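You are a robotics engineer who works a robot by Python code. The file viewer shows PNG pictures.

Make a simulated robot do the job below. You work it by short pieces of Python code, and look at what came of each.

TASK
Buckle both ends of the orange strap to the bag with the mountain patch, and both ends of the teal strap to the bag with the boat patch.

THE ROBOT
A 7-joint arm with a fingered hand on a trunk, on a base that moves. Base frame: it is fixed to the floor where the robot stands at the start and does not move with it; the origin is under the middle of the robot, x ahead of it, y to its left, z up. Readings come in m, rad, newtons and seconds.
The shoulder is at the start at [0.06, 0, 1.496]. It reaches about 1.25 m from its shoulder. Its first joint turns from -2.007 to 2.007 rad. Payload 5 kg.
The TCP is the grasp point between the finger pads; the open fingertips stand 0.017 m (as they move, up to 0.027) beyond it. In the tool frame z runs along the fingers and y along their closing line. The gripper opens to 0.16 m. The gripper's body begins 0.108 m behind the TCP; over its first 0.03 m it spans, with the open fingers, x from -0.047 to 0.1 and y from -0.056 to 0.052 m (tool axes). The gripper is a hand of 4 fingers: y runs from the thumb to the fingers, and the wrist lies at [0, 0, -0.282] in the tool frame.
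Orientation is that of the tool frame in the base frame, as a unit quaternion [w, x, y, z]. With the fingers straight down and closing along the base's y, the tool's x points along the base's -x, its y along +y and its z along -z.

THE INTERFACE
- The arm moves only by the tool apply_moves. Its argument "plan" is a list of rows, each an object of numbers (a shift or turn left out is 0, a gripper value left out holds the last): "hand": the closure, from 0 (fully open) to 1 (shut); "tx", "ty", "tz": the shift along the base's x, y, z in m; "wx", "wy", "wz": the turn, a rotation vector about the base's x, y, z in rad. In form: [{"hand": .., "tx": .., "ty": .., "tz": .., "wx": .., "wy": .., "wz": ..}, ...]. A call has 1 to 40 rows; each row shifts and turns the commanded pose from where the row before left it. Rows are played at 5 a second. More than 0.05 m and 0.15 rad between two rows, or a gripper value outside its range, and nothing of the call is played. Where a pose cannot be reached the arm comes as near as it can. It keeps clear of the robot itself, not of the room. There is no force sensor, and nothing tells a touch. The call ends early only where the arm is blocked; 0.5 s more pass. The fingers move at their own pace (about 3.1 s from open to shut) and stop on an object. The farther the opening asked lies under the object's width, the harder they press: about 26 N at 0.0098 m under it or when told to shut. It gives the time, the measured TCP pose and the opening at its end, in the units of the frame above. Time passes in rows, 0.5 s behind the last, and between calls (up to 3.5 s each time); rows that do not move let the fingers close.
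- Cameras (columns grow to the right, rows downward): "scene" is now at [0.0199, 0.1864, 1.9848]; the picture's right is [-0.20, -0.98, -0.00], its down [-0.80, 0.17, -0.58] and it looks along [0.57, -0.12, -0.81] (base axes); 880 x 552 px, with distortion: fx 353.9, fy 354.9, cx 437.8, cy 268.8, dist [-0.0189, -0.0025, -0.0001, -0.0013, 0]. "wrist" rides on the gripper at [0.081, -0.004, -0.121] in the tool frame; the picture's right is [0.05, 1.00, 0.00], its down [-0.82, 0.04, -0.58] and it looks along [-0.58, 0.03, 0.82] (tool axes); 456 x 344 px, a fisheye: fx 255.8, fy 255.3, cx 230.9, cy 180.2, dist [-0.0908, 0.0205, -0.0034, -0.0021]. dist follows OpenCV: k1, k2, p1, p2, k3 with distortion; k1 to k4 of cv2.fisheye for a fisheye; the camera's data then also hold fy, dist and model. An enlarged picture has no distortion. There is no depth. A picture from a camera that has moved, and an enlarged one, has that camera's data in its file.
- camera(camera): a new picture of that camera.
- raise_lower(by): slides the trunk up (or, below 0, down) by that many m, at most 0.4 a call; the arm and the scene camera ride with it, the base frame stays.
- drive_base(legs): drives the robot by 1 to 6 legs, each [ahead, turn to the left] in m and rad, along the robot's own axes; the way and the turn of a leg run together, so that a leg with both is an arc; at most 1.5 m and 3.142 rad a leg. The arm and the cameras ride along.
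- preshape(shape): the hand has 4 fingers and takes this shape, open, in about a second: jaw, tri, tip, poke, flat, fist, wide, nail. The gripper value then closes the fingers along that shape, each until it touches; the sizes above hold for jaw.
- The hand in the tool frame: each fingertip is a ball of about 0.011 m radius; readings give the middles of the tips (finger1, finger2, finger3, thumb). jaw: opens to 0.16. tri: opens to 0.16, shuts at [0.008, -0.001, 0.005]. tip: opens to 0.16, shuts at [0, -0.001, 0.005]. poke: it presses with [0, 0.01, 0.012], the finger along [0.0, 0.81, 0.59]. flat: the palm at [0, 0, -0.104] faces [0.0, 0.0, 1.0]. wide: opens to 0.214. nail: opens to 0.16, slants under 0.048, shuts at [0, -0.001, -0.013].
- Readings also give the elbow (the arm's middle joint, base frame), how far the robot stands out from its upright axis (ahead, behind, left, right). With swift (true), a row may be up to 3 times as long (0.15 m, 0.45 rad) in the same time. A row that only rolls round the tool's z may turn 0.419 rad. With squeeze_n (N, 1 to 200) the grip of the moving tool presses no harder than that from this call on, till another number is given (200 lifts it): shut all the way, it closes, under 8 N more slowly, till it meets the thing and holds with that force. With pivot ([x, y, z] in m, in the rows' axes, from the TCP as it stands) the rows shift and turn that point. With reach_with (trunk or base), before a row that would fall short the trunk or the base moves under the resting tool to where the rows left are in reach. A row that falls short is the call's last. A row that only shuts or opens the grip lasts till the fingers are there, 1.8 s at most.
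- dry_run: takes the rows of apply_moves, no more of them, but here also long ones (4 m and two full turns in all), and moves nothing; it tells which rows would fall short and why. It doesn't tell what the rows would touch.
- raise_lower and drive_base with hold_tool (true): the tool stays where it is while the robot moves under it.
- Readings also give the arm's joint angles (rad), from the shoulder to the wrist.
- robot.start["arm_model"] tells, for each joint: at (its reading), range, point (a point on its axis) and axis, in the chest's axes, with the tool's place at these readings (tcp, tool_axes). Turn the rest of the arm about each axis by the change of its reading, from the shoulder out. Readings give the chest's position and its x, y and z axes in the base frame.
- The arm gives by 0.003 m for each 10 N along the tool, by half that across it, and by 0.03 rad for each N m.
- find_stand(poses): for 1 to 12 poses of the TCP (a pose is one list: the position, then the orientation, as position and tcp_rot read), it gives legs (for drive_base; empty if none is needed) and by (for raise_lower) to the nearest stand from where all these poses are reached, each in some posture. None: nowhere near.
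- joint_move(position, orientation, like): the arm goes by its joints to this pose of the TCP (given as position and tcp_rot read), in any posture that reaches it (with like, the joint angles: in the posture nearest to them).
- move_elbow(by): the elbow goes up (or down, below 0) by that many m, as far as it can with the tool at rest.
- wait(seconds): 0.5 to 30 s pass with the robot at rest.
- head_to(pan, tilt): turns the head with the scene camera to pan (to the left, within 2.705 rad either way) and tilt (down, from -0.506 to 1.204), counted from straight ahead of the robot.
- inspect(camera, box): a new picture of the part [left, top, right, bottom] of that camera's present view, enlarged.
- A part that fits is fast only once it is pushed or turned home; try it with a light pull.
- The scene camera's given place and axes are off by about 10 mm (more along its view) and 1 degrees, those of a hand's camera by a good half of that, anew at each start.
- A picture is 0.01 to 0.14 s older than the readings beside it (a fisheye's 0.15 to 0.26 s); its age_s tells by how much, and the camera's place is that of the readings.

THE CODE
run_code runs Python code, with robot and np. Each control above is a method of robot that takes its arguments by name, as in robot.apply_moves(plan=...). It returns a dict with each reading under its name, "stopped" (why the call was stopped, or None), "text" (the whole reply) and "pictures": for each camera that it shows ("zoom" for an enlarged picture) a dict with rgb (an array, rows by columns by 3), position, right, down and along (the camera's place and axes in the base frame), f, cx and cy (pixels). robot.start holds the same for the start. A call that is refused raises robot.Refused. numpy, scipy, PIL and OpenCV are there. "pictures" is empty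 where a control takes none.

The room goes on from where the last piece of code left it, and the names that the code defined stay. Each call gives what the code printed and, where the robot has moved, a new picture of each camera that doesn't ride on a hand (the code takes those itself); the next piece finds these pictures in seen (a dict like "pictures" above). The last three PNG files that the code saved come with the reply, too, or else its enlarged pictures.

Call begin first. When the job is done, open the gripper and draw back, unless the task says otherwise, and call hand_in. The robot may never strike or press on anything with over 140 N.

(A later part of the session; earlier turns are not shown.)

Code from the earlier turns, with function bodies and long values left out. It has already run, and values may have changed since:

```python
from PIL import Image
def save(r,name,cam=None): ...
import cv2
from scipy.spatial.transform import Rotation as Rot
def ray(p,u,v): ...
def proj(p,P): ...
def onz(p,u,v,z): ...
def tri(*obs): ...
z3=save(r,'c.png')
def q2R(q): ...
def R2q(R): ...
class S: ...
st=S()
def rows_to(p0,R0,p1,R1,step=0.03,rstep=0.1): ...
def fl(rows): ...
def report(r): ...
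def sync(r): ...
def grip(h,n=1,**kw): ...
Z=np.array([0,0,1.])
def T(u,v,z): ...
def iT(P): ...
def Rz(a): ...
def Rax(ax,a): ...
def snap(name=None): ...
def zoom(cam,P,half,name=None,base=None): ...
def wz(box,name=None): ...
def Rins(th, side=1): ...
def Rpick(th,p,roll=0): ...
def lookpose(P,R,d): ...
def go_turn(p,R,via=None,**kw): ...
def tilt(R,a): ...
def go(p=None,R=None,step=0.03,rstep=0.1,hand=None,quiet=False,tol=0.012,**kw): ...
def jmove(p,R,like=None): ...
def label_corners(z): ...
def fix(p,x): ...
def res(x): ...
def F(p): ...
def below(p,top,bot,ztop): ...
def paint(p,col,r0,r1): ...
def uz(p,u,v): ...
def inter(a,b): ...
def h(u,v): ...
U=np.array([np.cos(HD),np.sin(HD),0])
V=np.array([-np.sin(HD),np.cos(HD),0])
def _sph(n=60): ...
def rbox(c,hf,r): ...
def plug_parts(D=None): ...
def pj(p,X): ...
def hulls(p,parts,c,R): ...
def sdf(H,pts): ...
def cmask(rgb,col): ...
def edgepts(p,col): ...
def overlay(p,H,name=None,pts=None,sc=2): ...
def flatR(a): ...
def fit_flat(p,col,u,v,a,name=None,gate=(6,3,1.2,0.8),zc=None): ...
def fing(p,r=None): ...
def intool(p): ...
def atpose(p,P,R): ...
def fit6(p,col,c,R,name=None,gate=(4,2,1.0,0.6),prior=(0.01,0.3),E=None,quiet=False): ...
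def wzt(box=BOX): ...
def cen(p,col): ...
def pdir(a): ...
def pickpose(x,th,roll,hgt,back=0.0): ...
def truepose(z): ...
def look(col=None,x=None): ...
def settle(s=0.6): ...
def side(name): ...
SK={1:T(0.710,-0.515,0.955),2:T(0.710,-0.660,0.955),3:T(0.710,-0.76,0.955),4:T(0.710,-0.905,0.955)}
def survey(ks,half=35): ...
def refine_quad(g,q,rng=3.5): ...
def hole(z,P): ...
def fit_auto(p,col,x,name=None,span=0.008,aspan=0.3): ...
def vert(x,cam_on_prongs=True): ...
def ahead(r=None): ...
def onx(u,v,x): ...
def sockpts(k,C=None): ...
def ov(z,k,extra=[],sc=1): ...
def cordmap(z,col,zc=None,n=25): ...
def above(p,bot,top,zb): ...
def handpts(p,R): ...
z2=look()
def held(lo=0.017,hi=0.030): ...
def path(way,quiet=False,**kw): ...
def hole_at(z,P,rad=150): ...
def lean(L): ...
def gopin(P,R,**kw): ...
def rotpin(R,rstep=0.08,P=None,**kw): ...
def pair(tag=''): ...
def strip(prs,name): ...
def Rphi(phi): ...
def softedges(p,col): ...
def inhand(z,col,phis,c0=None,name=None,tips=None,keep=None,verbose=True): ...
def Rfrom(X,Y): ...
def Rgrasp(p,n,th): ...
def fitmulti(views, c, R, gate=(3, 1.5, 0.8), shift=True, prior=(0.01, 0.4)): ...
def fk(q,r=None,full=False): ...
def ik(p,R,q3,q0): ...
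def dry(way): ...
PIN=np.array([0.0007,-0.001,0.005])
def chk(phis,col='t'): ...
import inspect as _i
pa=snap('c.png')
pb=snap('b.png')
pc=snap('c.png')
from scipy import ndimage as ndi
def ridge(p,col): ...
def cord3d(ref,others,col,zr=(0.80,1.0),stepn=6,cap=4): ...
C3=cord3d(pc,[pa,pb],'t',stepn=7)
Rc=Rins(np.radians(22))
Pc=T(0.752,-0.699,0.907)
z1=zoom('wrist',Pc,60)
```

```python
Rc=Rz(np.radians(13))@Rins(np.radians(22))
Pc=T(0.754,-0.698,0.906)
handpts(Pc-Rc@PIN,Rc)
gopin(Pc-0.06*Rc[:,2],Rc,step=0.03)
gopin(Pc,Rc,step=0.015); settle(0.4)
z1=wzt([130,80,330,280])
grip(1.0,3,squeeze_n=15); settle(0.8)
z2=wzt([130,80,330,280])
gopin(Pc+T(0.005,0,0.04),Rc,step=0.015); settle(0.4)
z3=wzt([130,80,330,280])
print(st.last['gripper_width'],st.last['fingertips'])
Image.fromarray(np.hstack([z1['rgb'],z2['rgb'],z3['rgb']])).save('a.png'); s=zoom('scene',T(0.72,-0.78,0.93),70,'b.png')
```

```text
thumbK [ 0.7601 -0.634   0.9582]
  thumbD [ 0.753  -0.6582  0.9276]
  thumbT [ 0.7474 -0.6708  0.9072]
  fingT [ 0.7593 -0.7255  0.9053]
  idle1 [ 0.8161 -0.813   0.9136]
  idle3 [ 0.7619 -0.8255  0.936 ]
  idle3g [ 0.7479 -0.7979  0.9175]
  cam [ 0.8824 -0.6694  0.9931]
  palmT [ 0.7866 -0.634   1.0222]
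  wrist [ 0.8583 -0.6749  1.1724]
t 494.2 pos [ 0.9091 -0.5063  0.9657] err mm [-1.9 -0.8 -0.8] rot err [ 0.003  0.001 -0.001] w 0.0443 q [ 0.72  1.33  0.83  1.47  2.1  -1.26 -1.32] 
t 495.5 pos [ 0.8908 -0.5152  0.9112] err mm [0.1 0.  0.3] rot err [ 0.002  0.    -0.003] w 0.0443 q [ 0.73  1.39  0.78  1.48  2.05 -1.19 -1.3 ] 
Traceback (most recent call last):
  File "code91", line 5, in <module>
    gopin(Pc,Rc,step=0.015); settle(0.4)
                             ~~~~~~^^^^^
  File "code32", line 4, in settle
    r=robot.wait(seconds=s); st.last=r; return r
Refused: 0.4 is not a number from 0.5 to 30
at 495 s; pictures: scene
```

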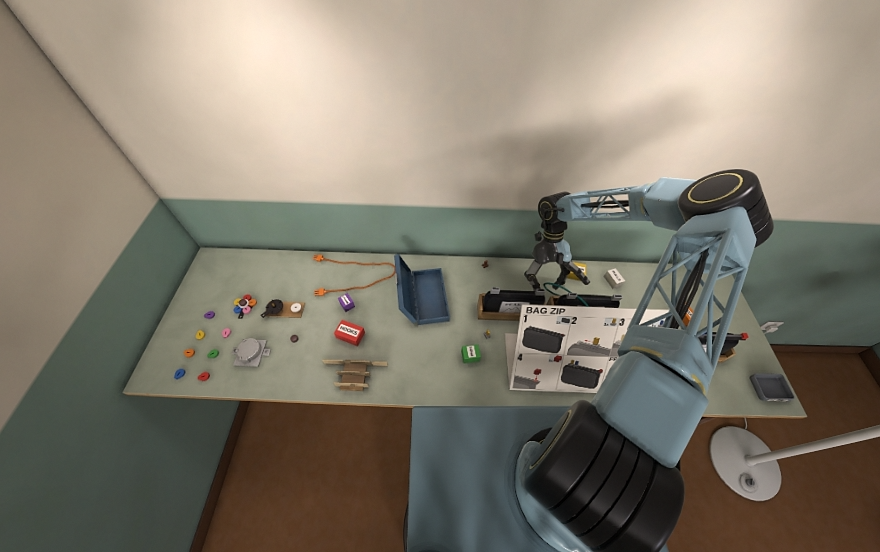

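```python
def settle(s=0.6):
    r=robot.wait(seconds=max(0.5,s)); st.last=r; return r
z1=wzt([130,80,330,280])
grip(1.0,3,squeeze_n=15); settle(0.8)
z2=wzt([130,80,330,280])
gopin(Pc+T(0.005,0,0.04),Rc,step=0.015); settle(0.5)
z3=wzt([130,80,330,280])
print(st.last['gripper_width'],st.last['fingertips'])
Image.fromarray(np.hstack([z1['rgb'],z2['rgb'],z3['rgb']])).save('a.png'); s=zoom('scene',T(0.72,-0.78,0.93),70,'b.png')
```

```text
grip 1.0 w 0.0001 tips [[0.0301, 0.1157, -0.0078], [0.0006, 0.0052, 0.006], [-0.0303, 0.116, -0.0076], [-0.0002, -0.0107, 0.004]] None
t 500.0 pos [ 0.8949 -0.5138  0.9516] err mm [-0.7  0.3  0.7] rot err [ 0.002 -0.004 -0.001] w 0.0001 q [ 0.74  1.34  0.81  1.51  2.08 -1.22 -1.3 ] 
0.0001 [[0.0295, 0.0945, 0.0033], [0.0006, 0.0052, 0.006], [-0.0307, 0.0948, 0.0051], [-0.0002, -0.0107, 0.004]]
at 501 s; pictures: scene, a.png, b.png
```

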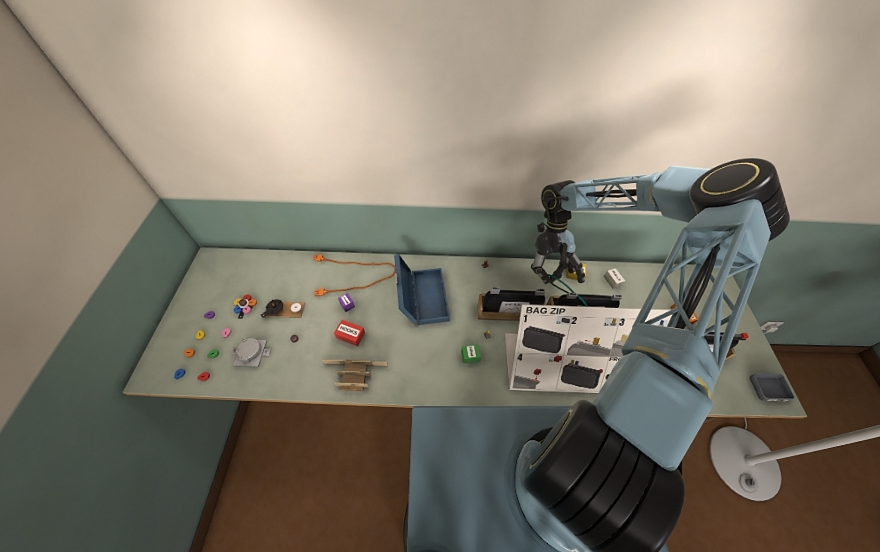

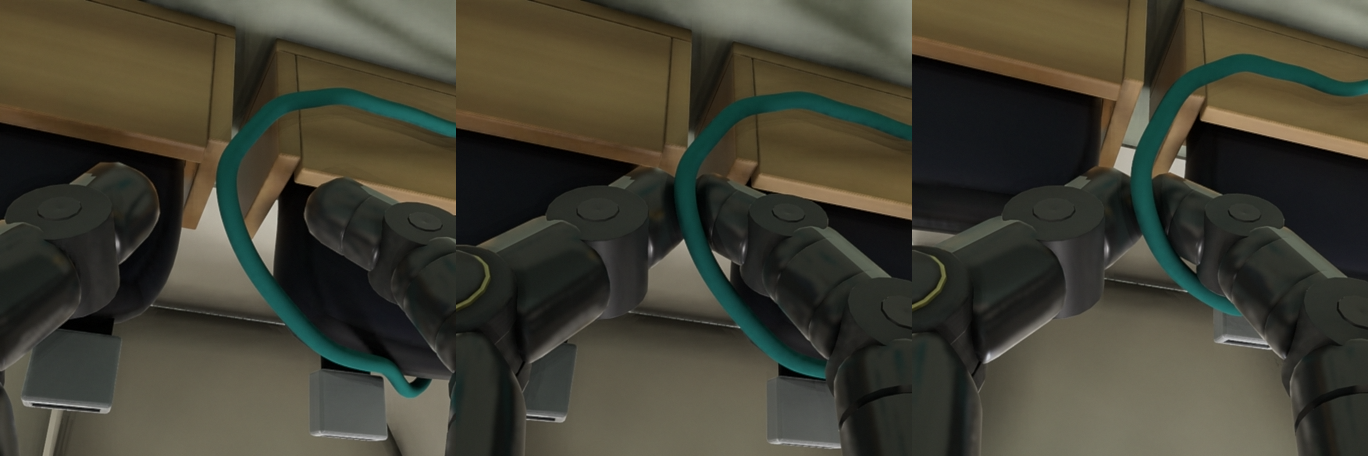

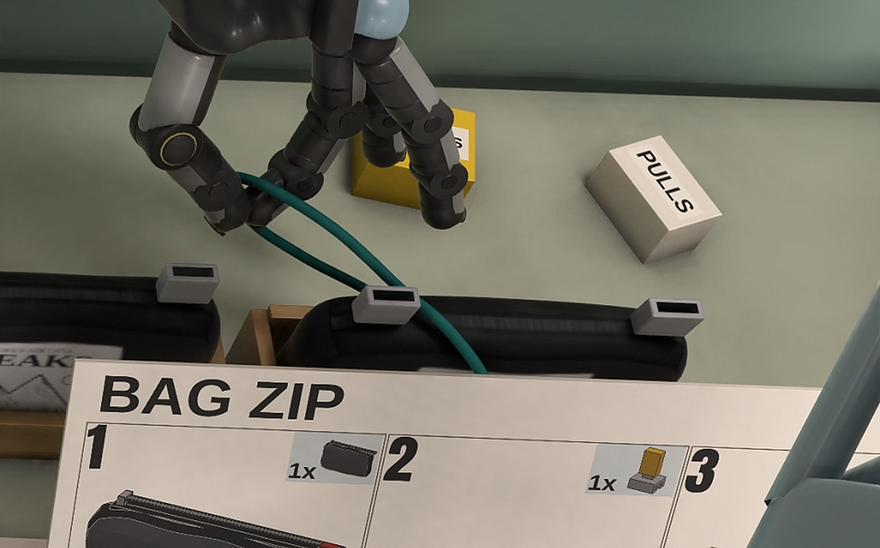

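```python
out=[]
for P in [T(0.745,-0.74,1.03),T(0.735,-0.77,1.11),T(0.73,-0.78,1.18)]:
    gopin(P,Rc,step=0.015); settle(0.8)
    s=zoom('scene',T(0.72,-0.80,P[2]-0.13),85); out.append(s['rgb'][:,130:750])
    w=snap(); out.append(cv2.resize(w['rgb'],(int(456*s['rgb'].shape[0]/344),s['rgb'].shape[0])))
for i,n in enumerate('abc'): Image.fromarray(np.hstack(out[2*i:2*i+2])).save(n+'.png')
```

```text
t 502.4 pos [ 0.892  -0.5602  1.0343] err mm [ 0.8 -2.  -0.6] rot err [ 0.002 -0.004 -0.001] w 0.0001 q [ 0.83  1.21  0.85  1.58  2.13 -1.27 -1.37] 
t 504.9 pos [ 0.8881 -0.5902  1.1147] err mm [ 0.1 -0.6 -0.2] rot err [ 0.004 -0.004 -0.002] w 0.0001 q [ 0.91  1.1   0.91  1.61  2.19 -1.34 -1.43] 
t 507.8 pos [ 0.8844 -0.6012  1.1854] err mm [-1.  -0.7  0.5] rot err [ 0.001 -0.004 -0.003] w 0.0001 q [ 0.95  1.01  0.96  1.62  2.25 -1.41 -1.47]
at 509 s; pictures: scene, a.png, b.png, c.png
```

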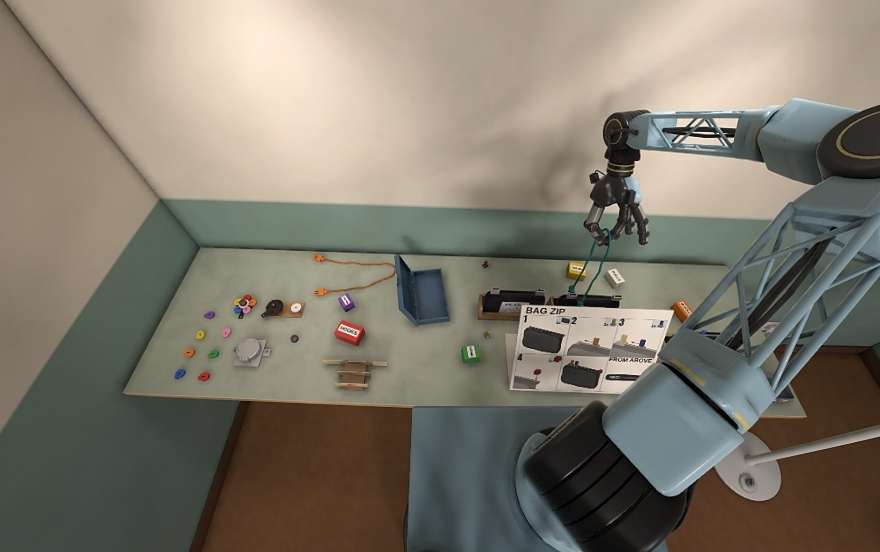

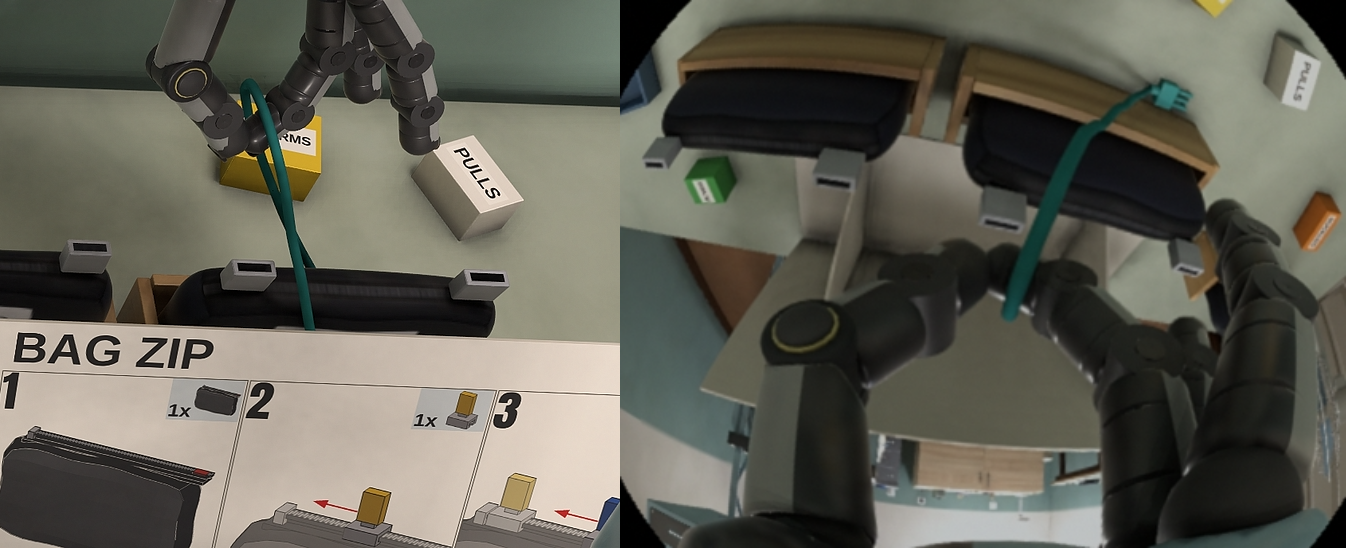

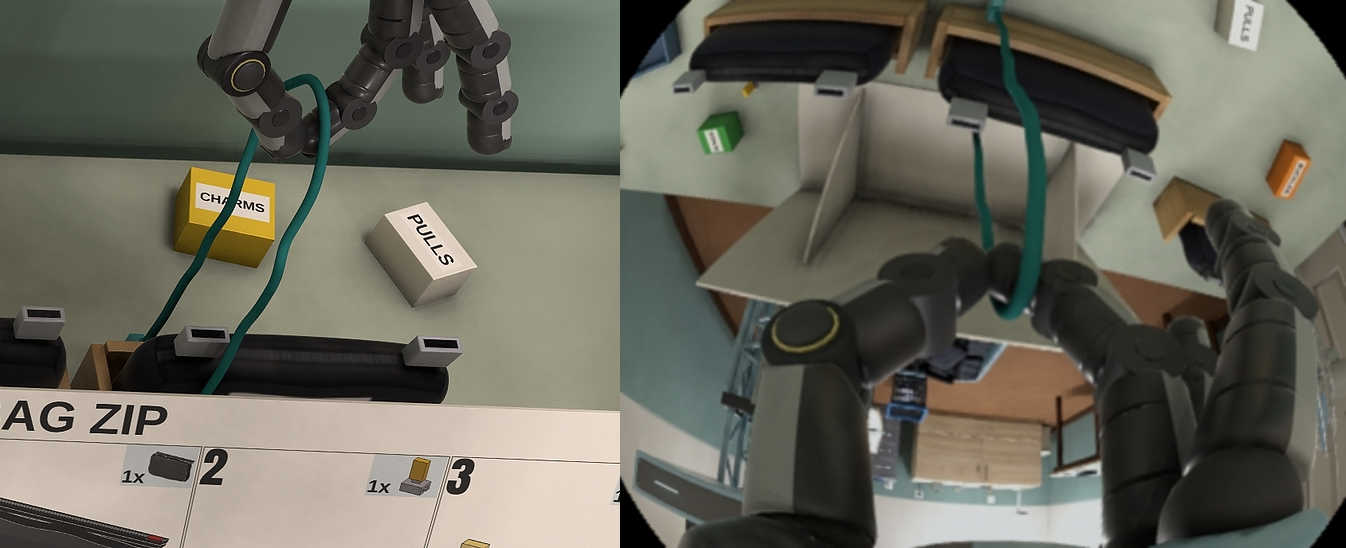

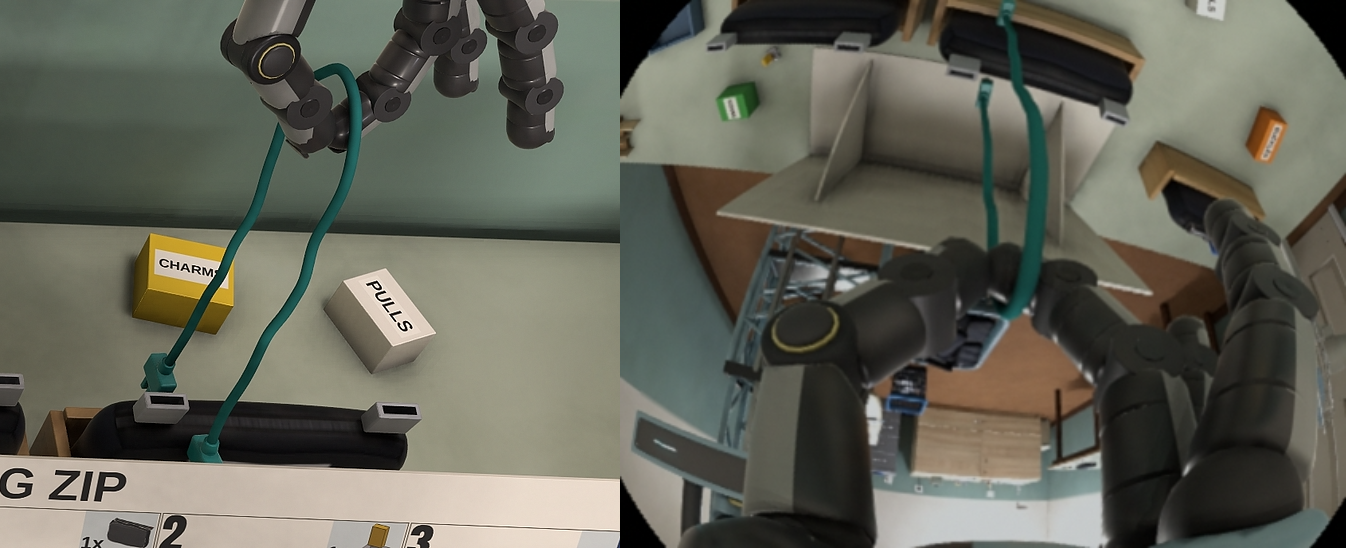

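```python
for nm,a,b in (('B',(290,372),(243,9.4)),('A',(335,450),(229,56.5)),('S3',(293,401),((965-620)*.6277,72*.6277)),('S4',(522,412),((1115-620)*.6277,116*.6277))):
    X,e=tri((s,*a),(F(w),*b)); print(nm,iT(X),e)
zz=zoom('wrist',T(0.71,-0.78,0.93),50,'a.png')
s2=zoom('scene',T(0.72,-0.78,0.93),30,'b.png')
```

```text
B [ 0.7452 -0.7754  0.9001] [0.0099, 0.0099]
A [ 0.6706 -0.7784  0.9292] [0.008, 0.008]
S3 [ 0.6943 -0.7535  0.946 ] [0.0098, 0.0098]
S4 [ 0.6944 -0.8948  0.9463] [0.0094, 0.0094]
at 509 s; pictures: a.png, b.png
```

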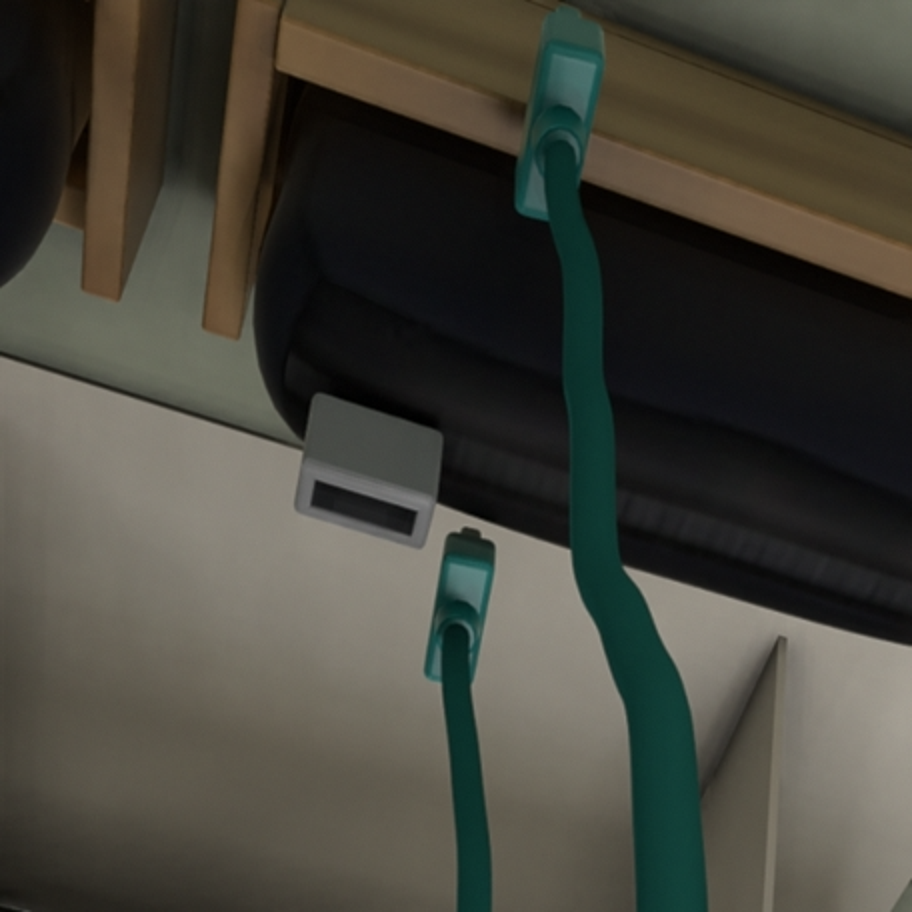

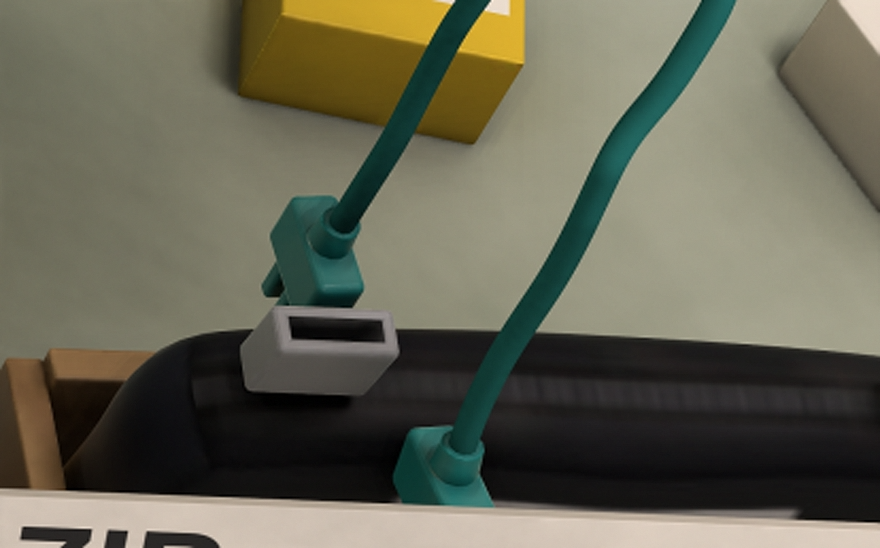

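```python
Rd=Rins(np.radians(20))
gopin(T(0.73,-0.805,1.162),Rd,step=0.01)
gopin(T(0.757,-0.81,1.15),Rd,step=0.01)
gopin(T(0.757,-0.81,1.07),Rd,step=0.012); settle(0.5)
w1=snap(); 
gopin(T(0.69,-0.81,1.025),Rd,step=0.012)
handpts(T(0.642,-0.82,0.988)-Rd@PIN,Rd)
gopin(T(0.648,-0.82,0.992),Rd,step=0.012); settle(0.5)
w2=snap(); s=zoom('scene',T(0.70,-0.85,0.95),70,'b.png')
Image.fromarray(np.hstack([w1['rgb'],w2['rgb']])).resize((1368,516),Image.BICUBIC).save('a.png')
```

```text
t 509.9 pos [ 0.8905 -0.6267  1.165 ] err mm [-0.1 -1.4 -1.9] rot err [ 0.001  0.003 -0.009] w 0.0001 q [ 0.99  1.03  0.93  1.58  2.3  -1.36 -1.34] 
t 510.9 pos [ 0.9169 -0.6236  1.1544] err mm [-1.1  0.6 -0.5] rot err [ 0.001  0.005 -0.007] w 0.0001 q [ 0.94  1.08  0.92  1.5   2.29 -1.39 -1.36] 
t 512.8 pos [ 0.9164 -0.624   1.0764] err mm [-1.6  0.2  1.5] rot err [-0.001  0.003 -0.008] w 0.0001 q [ 0.92  1.18  0.86  1.48  2.22 -1.31 -1.34] 
t 515.1 pos [ 0.8537 -0.6386  1.0295] err mm [ 1.   0.3 -0.4] rot err [ 0.002  0.001 -0.005] w 0.0001 q [ 0.99  1.17  0.83  1.66  2.16 -1.18 -1.27] 
  thumbK [ 0.6605 -0.759   1.0409]
  thumbD [ 0.6492 -0.781   1.0099]
  thumbT [ 0.6417 -0.792   0.9892]
  fingT [ 0.641  -0.848   0.9873]
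  idle1 [ 0.6764 -0.946   0.9968]
  idle3 [ 0.62   -0.946   1.0173]
  idle3g [ 0.6132 -0.916   0.9985]
  cam [ 0.7704 -0.821   1.0796]
  palmT [ 0.6841 -0.765   1.1057]
  wrist [ 0.7395 -0.821   1.2579]
t 516.6 pos [ 0.8139 -0.6596  0.9974] err mm [ 0.  -1.7  0.5] rot err [ 0.001  0.003 -0.005] w 0.0001 q [ 1.04  1.18  0.79  1.74  2.11 -1.11 -1.24]
at 517 s; pictures: scene, b.png, a.png
```

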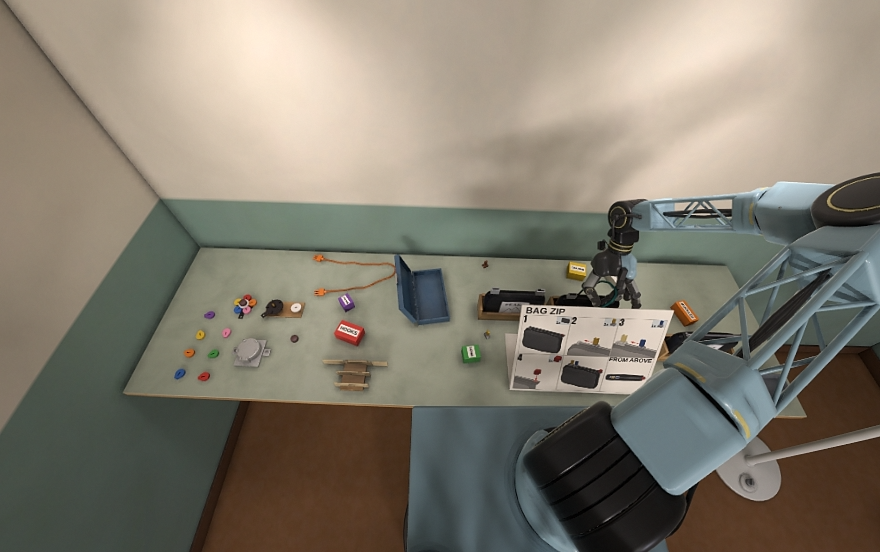

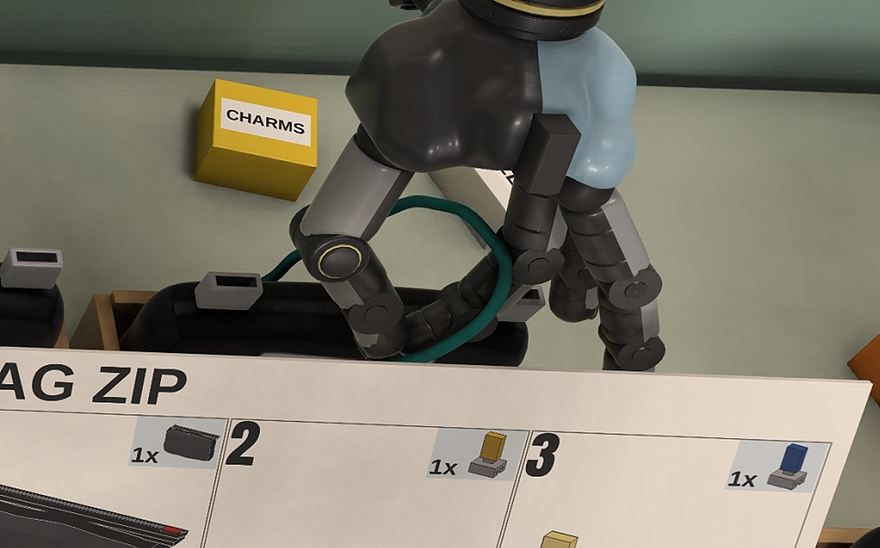

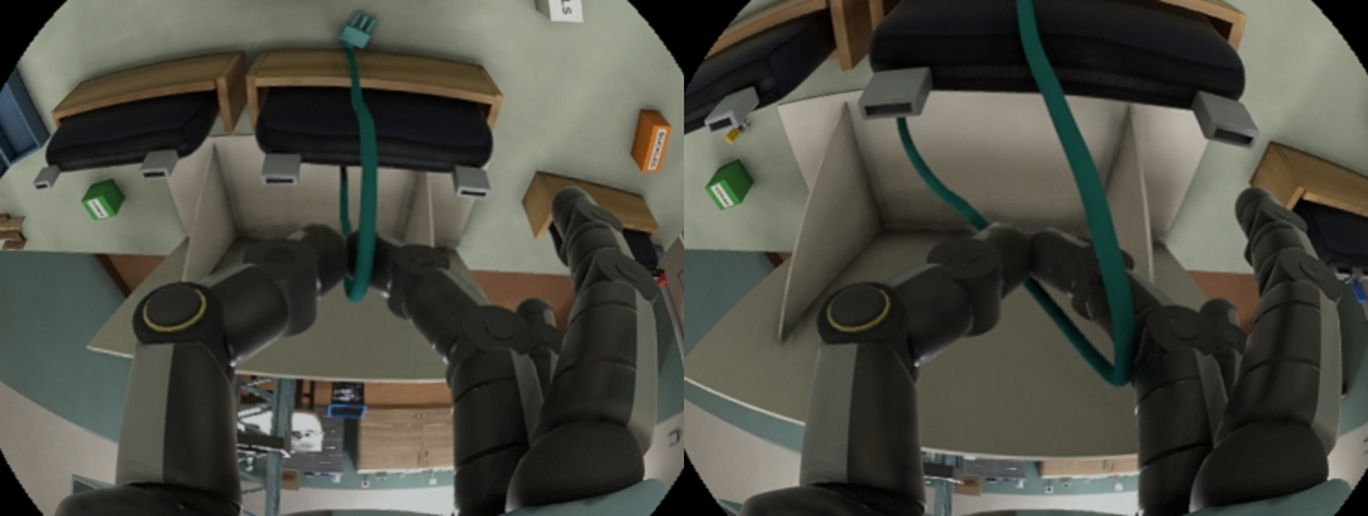

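```python
gopin(T(0.70,-0.81,1.04),Rd,step=0.012)
gopin(T(0.755,-0.81,1.09),Rd,step=0.012)
gopin(T(0.755,-0.81,1.16),Rd,step=0.012)
gopin(T(0.735,-0.81,1.20),Rd,step=0.012)
gopin(T(0.73,-0.83,1.29),Rd,step=0.012); settle(1.0)
w1=snap()
Rh=Rpick(np.radians(105),-V)
dry([(T(0.70,-0.95,1.29),Rh),(T(0.70,-0.96,1.21),Rh)])
rotpin(Rh,rstep=0.05,P=T(0.705,-0.93,1.29)); settle(2.0)
w2=snap(); s=zoom('scene',T(0.70,-0.92,1.1),90,'b.png')
Image.fromarray(np.hstack([w1['rgb'],w2['rgb']])).resize((1368,516),Image.BICUBIC).save('a.png')
```

```text
t 518.6 pos [ 0.8624 -0.637   1.0457] err mm [-0.  -0.3  0.8] rot err [ 0.001  0.003 -0.005] w 0.0001 q [ 0.99  1.16  0.84  1.64  2.18 -1.21 -1.28] 
t 520.5 pos [ 0.9154 -0.6252  1.0922] err mm [-0.7 -0.6 -2.7] rot err [ 0.001  0.003 -0.005] w 0.0001 q [ 0.93  1.15  0.88  1.49  2.23 -1.33 -1.34] 
t 522.2 pos [ 0.9164 -0.6262  1.1653] err mm [ 0.3 -1.6  0.4] rot err [-0.    -0.001 -0.004] w 0.0001 q [ 0.95  1.06  0.92  1.5   2.3  -1.4  -1.36] 
t 523.6 pos [ 0.897  -0.6298  1.204 ] err mm [ 0.4 -0.8 -0.9] rot err [-0.    -0.001 -0.004] w 0.0001 q [ 1.    1.    0.95  1.56  2.33 -1.41 -1.37] 
t 525.7 pos [ 0.8966 -0.6513  1.2933] err mm [ 0.5 -1.7 -1.6] rot err [-0.    -0.001 -0.004] w 0.0001 q [ 1.04  0.91  1.01  1.51  2.39 -1.53 -1.44] 
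3 every row is in reach
fingertips at the last pose, as now bent (base frame): [[0.809, -0.832, 1.199], [0.888, -0.784, 1.204], [0.795, -0.775, 1.213], [0.905, -0.78, 1.206]]
t 533.5 pos [ 0.8927 -0.7539  1.2948] err mm [ 1.1 -1.1 -0.2] rot err [ 0.006 -0.005  0.005] w 0.0001 q [ 1.4   0.94  1.12  1.55  2.54 -1.26 -0.18]
at 536 s; pictures: scene, b.png, a.png
```

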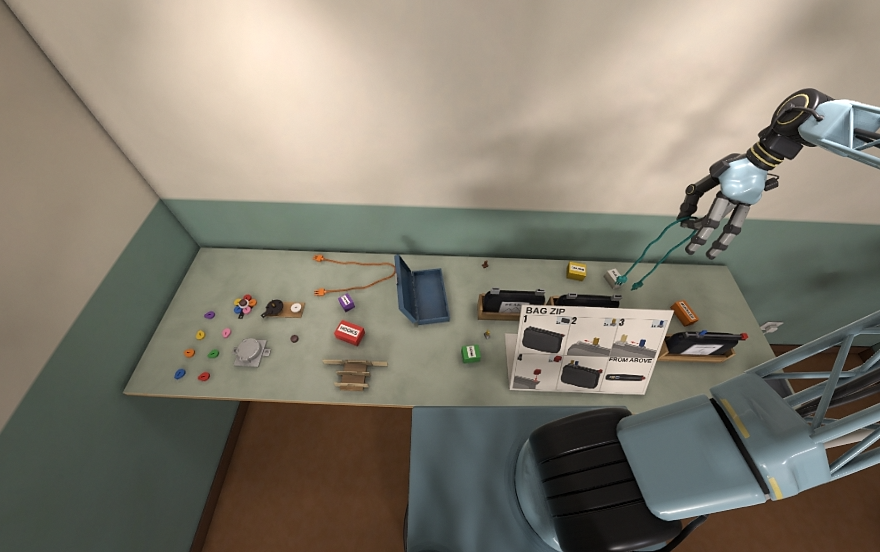

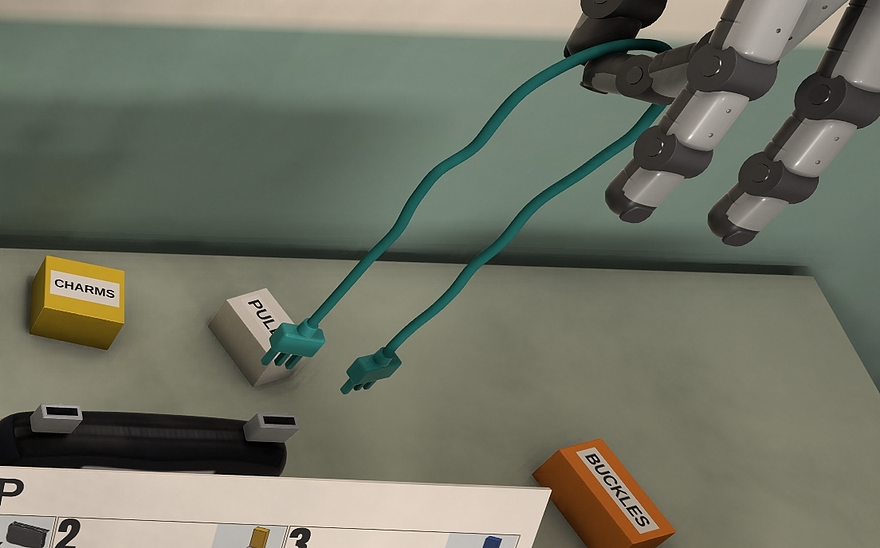

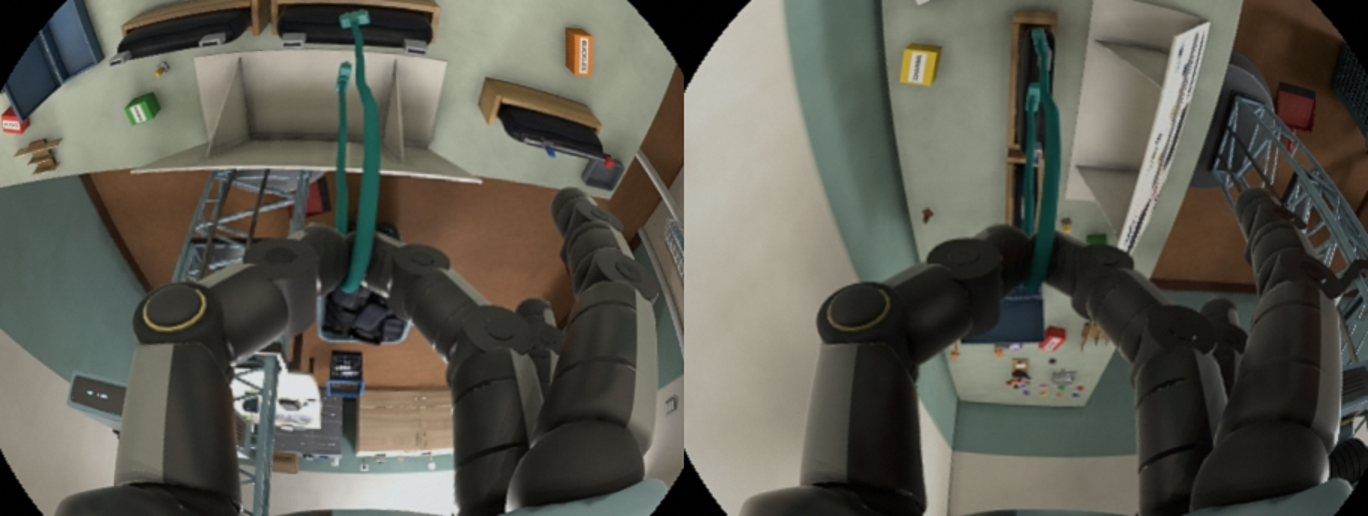

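```python
ws=[];ss=[]
for i in range(4):
    settle(0.7)
    ws.append(zoom('wrist',T(0.705,-0.905,1.0),40)); ss.append(zoom('scene',T(0.705,-0.915,1.0),36))
    print(st.last['time'])
Image.fromarray(np.hstack([w['rgb'] for w in ws])).save('a.png')
Image.fromarray(np.vstack([np.hstack([ss[0]['rgb'],ss[1]['rgb']]),np.hstack([ss[2]['rgb'],ss[3]['rgb']])])).save('b.png')
```

```text
536.3
537.0
537.7
538.4
at 538 s; pictures: scene, a.png, b.png
```

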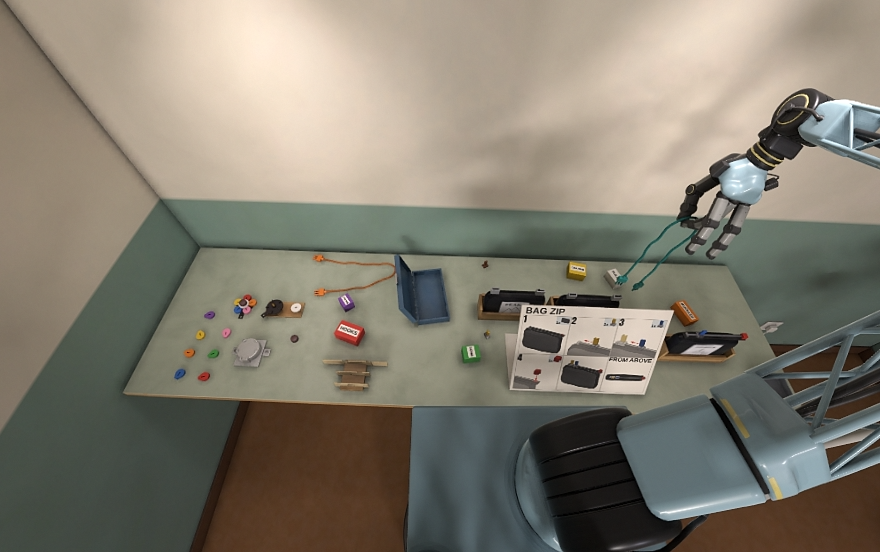

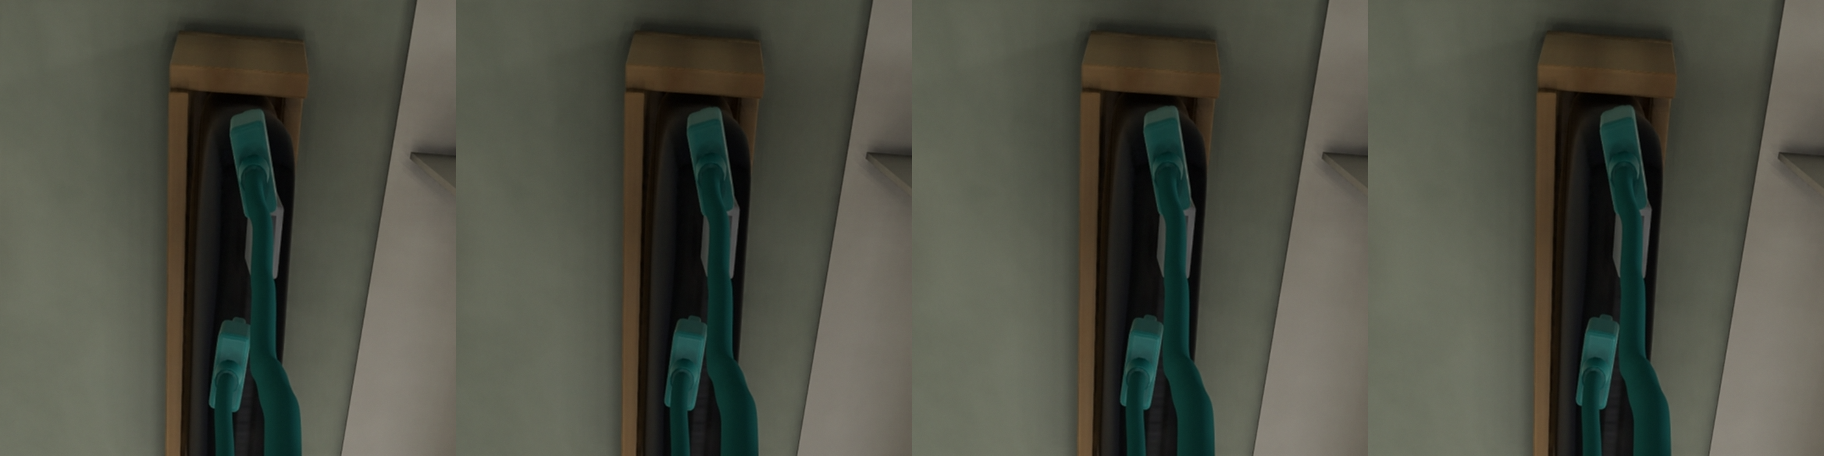

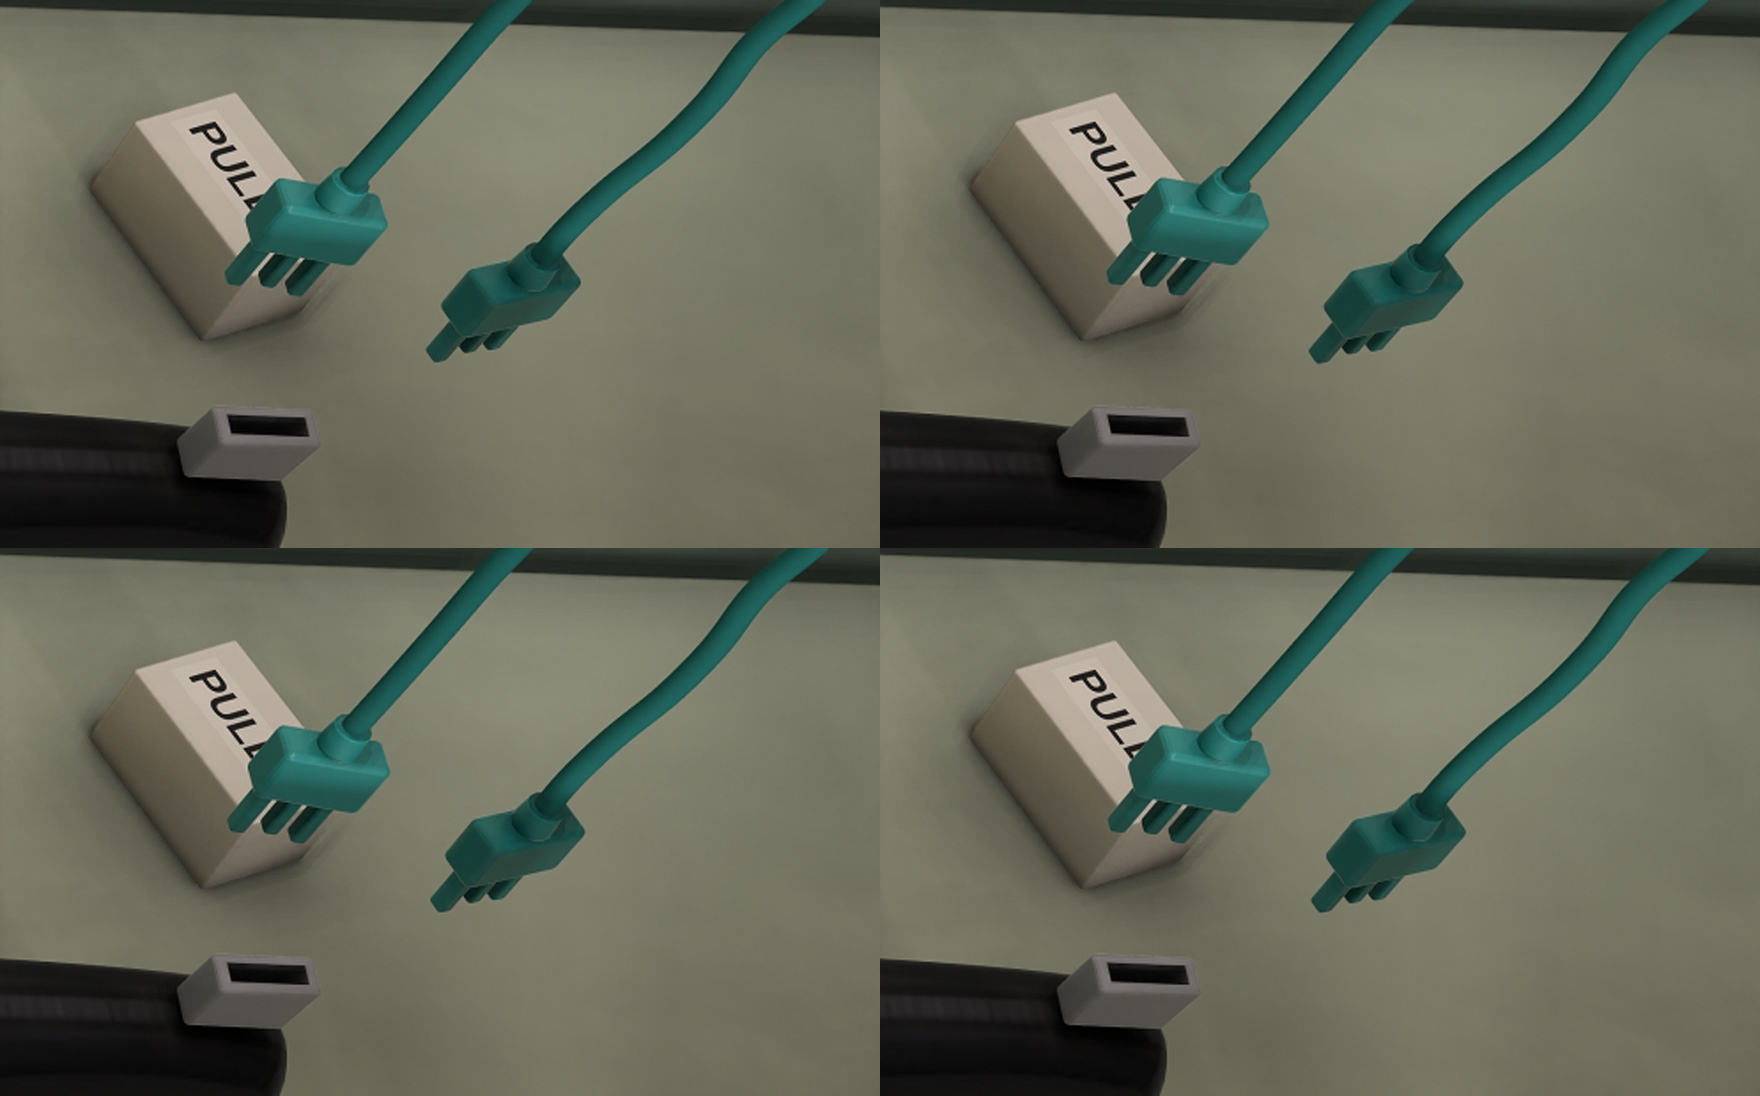

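```python
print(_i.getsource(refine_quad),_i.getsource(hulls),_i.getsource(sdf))
SK[4]=T(0.6966,-0.904,0.955)
def mouth(z,c0,rad=80,amin=300):
    g=cv2.GaussianBlur(z['rgb'].mean(2).astype(np.float32),(0,0),0.6); best=None
    for th in (60,50,70,40,80,90,100):
        cs,hh=cv2.findContours((g>th).astype(np.uint8),cv2.RETR_CCOMP,cv2.CHAIN_APPROX_NONE)
        if hh is None: continue
        for c,k in zip(cs,hh[0]):
            if k[3]<0 or not amin<cv2.contourArea(c)<20000 or np.linalg.norm(c[:,0].mean(0)-c0)>rad: continue
            q=cv2.approxPolyDP(cv2.convexHull(c),4,True)[:,0].astype(float)
            if len(q)==4 and cv2.contourArea(c)>0.88*cv2.contourArea(q.astype(np.float32)): best=q
        if best is not None: break
    return None if best is None else refine_quad(g,best)
s=ss[3]; c0=pj(s,SK[4][None])[0]; print(c0)
q=mouth(s,np.array([270,425])); print(q, pj(s,sockpts(4)))
def turned(z,P,uv):   # turn the camera slightly so that P falls on pixel uv
    o,d=ray(z,*uv); t=(P-o)/np.linalg.norm(P-o); w_=np.cross(d,t); Rr=Rot.from_rotvec(w_).as_matrix()
    q=dict(z); 
    for k in ('right','down','along'): q[k]=Rr@np.array(z[k])
    return q,Rr
sq,RS=turned(s,SK[4],q.mean(0)); print(Rot.from_matrix(RS).as_rotvec())
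print(np.array([iT(onz(sq,u,v,0.955)) for u,v in q]))
def SC(z):
    q=dict(z)
    for k in ('right','down','along'): q[k]=RS@np.array(z[k])
    return q
def hangR(a,b=0,c=0):  # prongs down, width along v turned by a about z
    X=-Z; Y=np.cos(a)*V-np.sin(a)*U; return np.stack([X,Y,np.cross(X,Y)],1)
X0,e=tri((SC(s),318,222),(F(ws[3]),229,355)); print(iT(X0),e)
views=[(SC(s),softedges(s,'t')),(F(ws[3]),softedges(ws[3],'t'))]
sc,(cA,RA),ov_,sh=fitmulti(views,X0,hangR(0),shift=True)
def pr(c,R): 
    tip=c+0.0262*R[:,0]; Y=R[:,1]
    print('tip',iT(tip),'yaw %.1f'%np.degrees(np.arctan2(-Y@U,Y@V)),'prong dir u,v %.3f %.3f'%(R[:,0]@U,R[:,0]@V)); return tip
print(sc,sh); pr(cA,RA)
Image.fromarray(np.hstack([ov_[0][:456],ov_[1]])).save('a.png')
```

```text
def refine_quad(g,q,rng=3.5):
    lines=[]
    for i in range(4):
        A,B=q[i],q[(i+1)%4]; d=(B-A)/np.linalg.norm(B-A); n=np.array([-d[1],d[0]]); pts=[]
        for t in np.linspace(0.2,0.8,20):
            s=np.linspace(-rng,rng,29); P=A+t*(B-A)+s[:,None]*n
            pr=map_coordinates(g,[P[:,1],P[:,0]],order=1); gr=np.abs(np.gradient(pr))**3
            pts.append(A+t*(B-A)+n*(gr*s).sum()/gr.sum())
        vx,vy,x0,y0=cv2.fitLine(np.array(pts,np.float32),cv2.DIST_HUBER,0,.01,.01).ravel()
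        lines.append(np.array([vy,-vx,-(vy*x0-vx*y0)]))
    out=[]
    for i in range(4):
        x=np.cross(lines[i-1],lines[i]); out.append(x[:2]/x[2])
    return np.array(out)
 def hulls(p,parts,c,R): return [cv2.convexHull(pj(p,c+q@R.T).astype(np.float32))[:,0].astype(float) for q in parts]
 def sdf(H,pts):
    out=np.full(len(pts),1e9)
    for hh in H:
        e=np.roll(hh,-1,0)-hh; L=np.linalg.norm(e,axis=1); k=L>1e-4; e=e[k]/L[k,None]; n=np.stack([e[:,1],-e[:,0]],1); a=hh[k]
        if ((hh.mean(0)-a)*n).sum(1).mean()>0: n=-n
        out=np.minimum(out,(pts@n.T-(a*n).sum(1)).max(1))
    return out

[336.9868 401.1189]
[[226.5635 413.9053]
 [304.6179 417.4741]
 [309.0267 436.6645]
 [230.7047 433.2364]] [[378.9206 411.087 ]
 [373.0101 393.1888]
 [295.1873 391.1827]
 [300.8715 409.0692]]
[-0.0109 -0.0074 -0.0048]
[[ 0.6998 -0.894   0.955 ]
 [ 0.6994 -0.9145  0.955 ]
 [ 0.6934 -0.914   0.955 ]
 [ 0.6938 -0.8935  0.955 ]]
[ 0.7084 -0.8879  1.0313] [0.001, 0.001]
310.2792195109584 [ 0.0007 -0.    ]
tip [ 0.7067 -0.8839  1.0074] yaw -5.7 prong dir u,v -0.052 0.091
at 538 s; pictures: a.png
```

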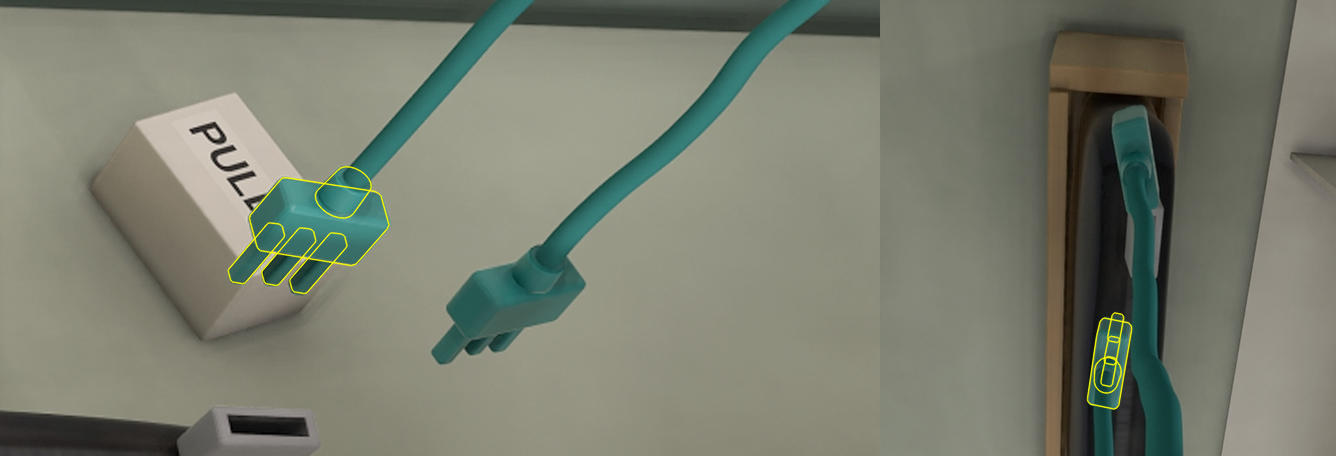

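```python
class HS: pass
hs=HS(); hs.c,hs.R=cA,RA
def shift(d,yaw=0,step=0.008,quiet=True):
    d=np.array(d,float); Rr=Rz(yaw); tip=hs.c+0.0262*hs.R[:,0]
    p=tip+Rr@(st.p-tip)+d; go(p,Rr@st.R,step=step,rstep=0.03,quiet=quiet)
    hs.c=tip+Rr@(hs.c-tip)+d; hs.R=Rr@hs.R
def setref(k,half=22):
    s=SC(zoom('scene',SK[k]+T(0,0,0.008)-T(0,0,0)+(RS.T@(SK[k]-np.array(seen['scene']['position']))-(SK[k]-np.array(seen['scene']['position']))),half))
    return s
def szoom(P,half=24):
    base=robot.camera(camera='scene')['pictures']['scene']; o=np.array(base['position'])
    return SC(zoom('scene',o+RS.T@(P-o),half,base=base))
s=szoom(SK[4]+0.012*Z); q=mouth(s,pj(s,SK[4][None])[0]); print(q.mean(0),pj(s,SK[4][None])[0])
hs.ref=s; hs.refq=q
shift(SK[4]+0.008*Z-(hs.c+0.0262*hs.R[:,0]),yaw=np.radians(4.6)); settle(3)
s2=szoom(SK[4]+0.012*Z); w=zoom('wrist',SK[4]+0.02*Z,29)
views=[(s2,softedges(s2,'t')),(F(w),softedges(w,'t'))]
sc,(hs.c,hs.R),ov_,sh=fitmulti(views,hs.c,hs.R,gate=(5,3,1.5,0.8)); print(sc,sh); pr(hs.c,hs.R)
Image.fromarray(s['rgb']).save('a.png')
Image.fromarray(np.hstack([overlay(s2,[pj(s2,sockpts(4))]+hulls(s2,plug_parts(),hs.c,hs.R),sc=1),cv2.resize(overlay(w,[pj(F(w),sockpts(4))]+hulls(F(w),plug_parts(),hs.c,hs.R),sc=1),(s2['rgb'].shape[0],)*2)])).save('b.png')
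```

```text
[424.8126 305.8265] [424.4611 305.2085]
386.10127912753103 [-0.0003  0.0011]
tip [ 0.6985 -0.9038  0.963 ] yaw -1.5 prong dir u,v -0.061 0.093
at 543 s; pictures: scene, a.png, b.png
```

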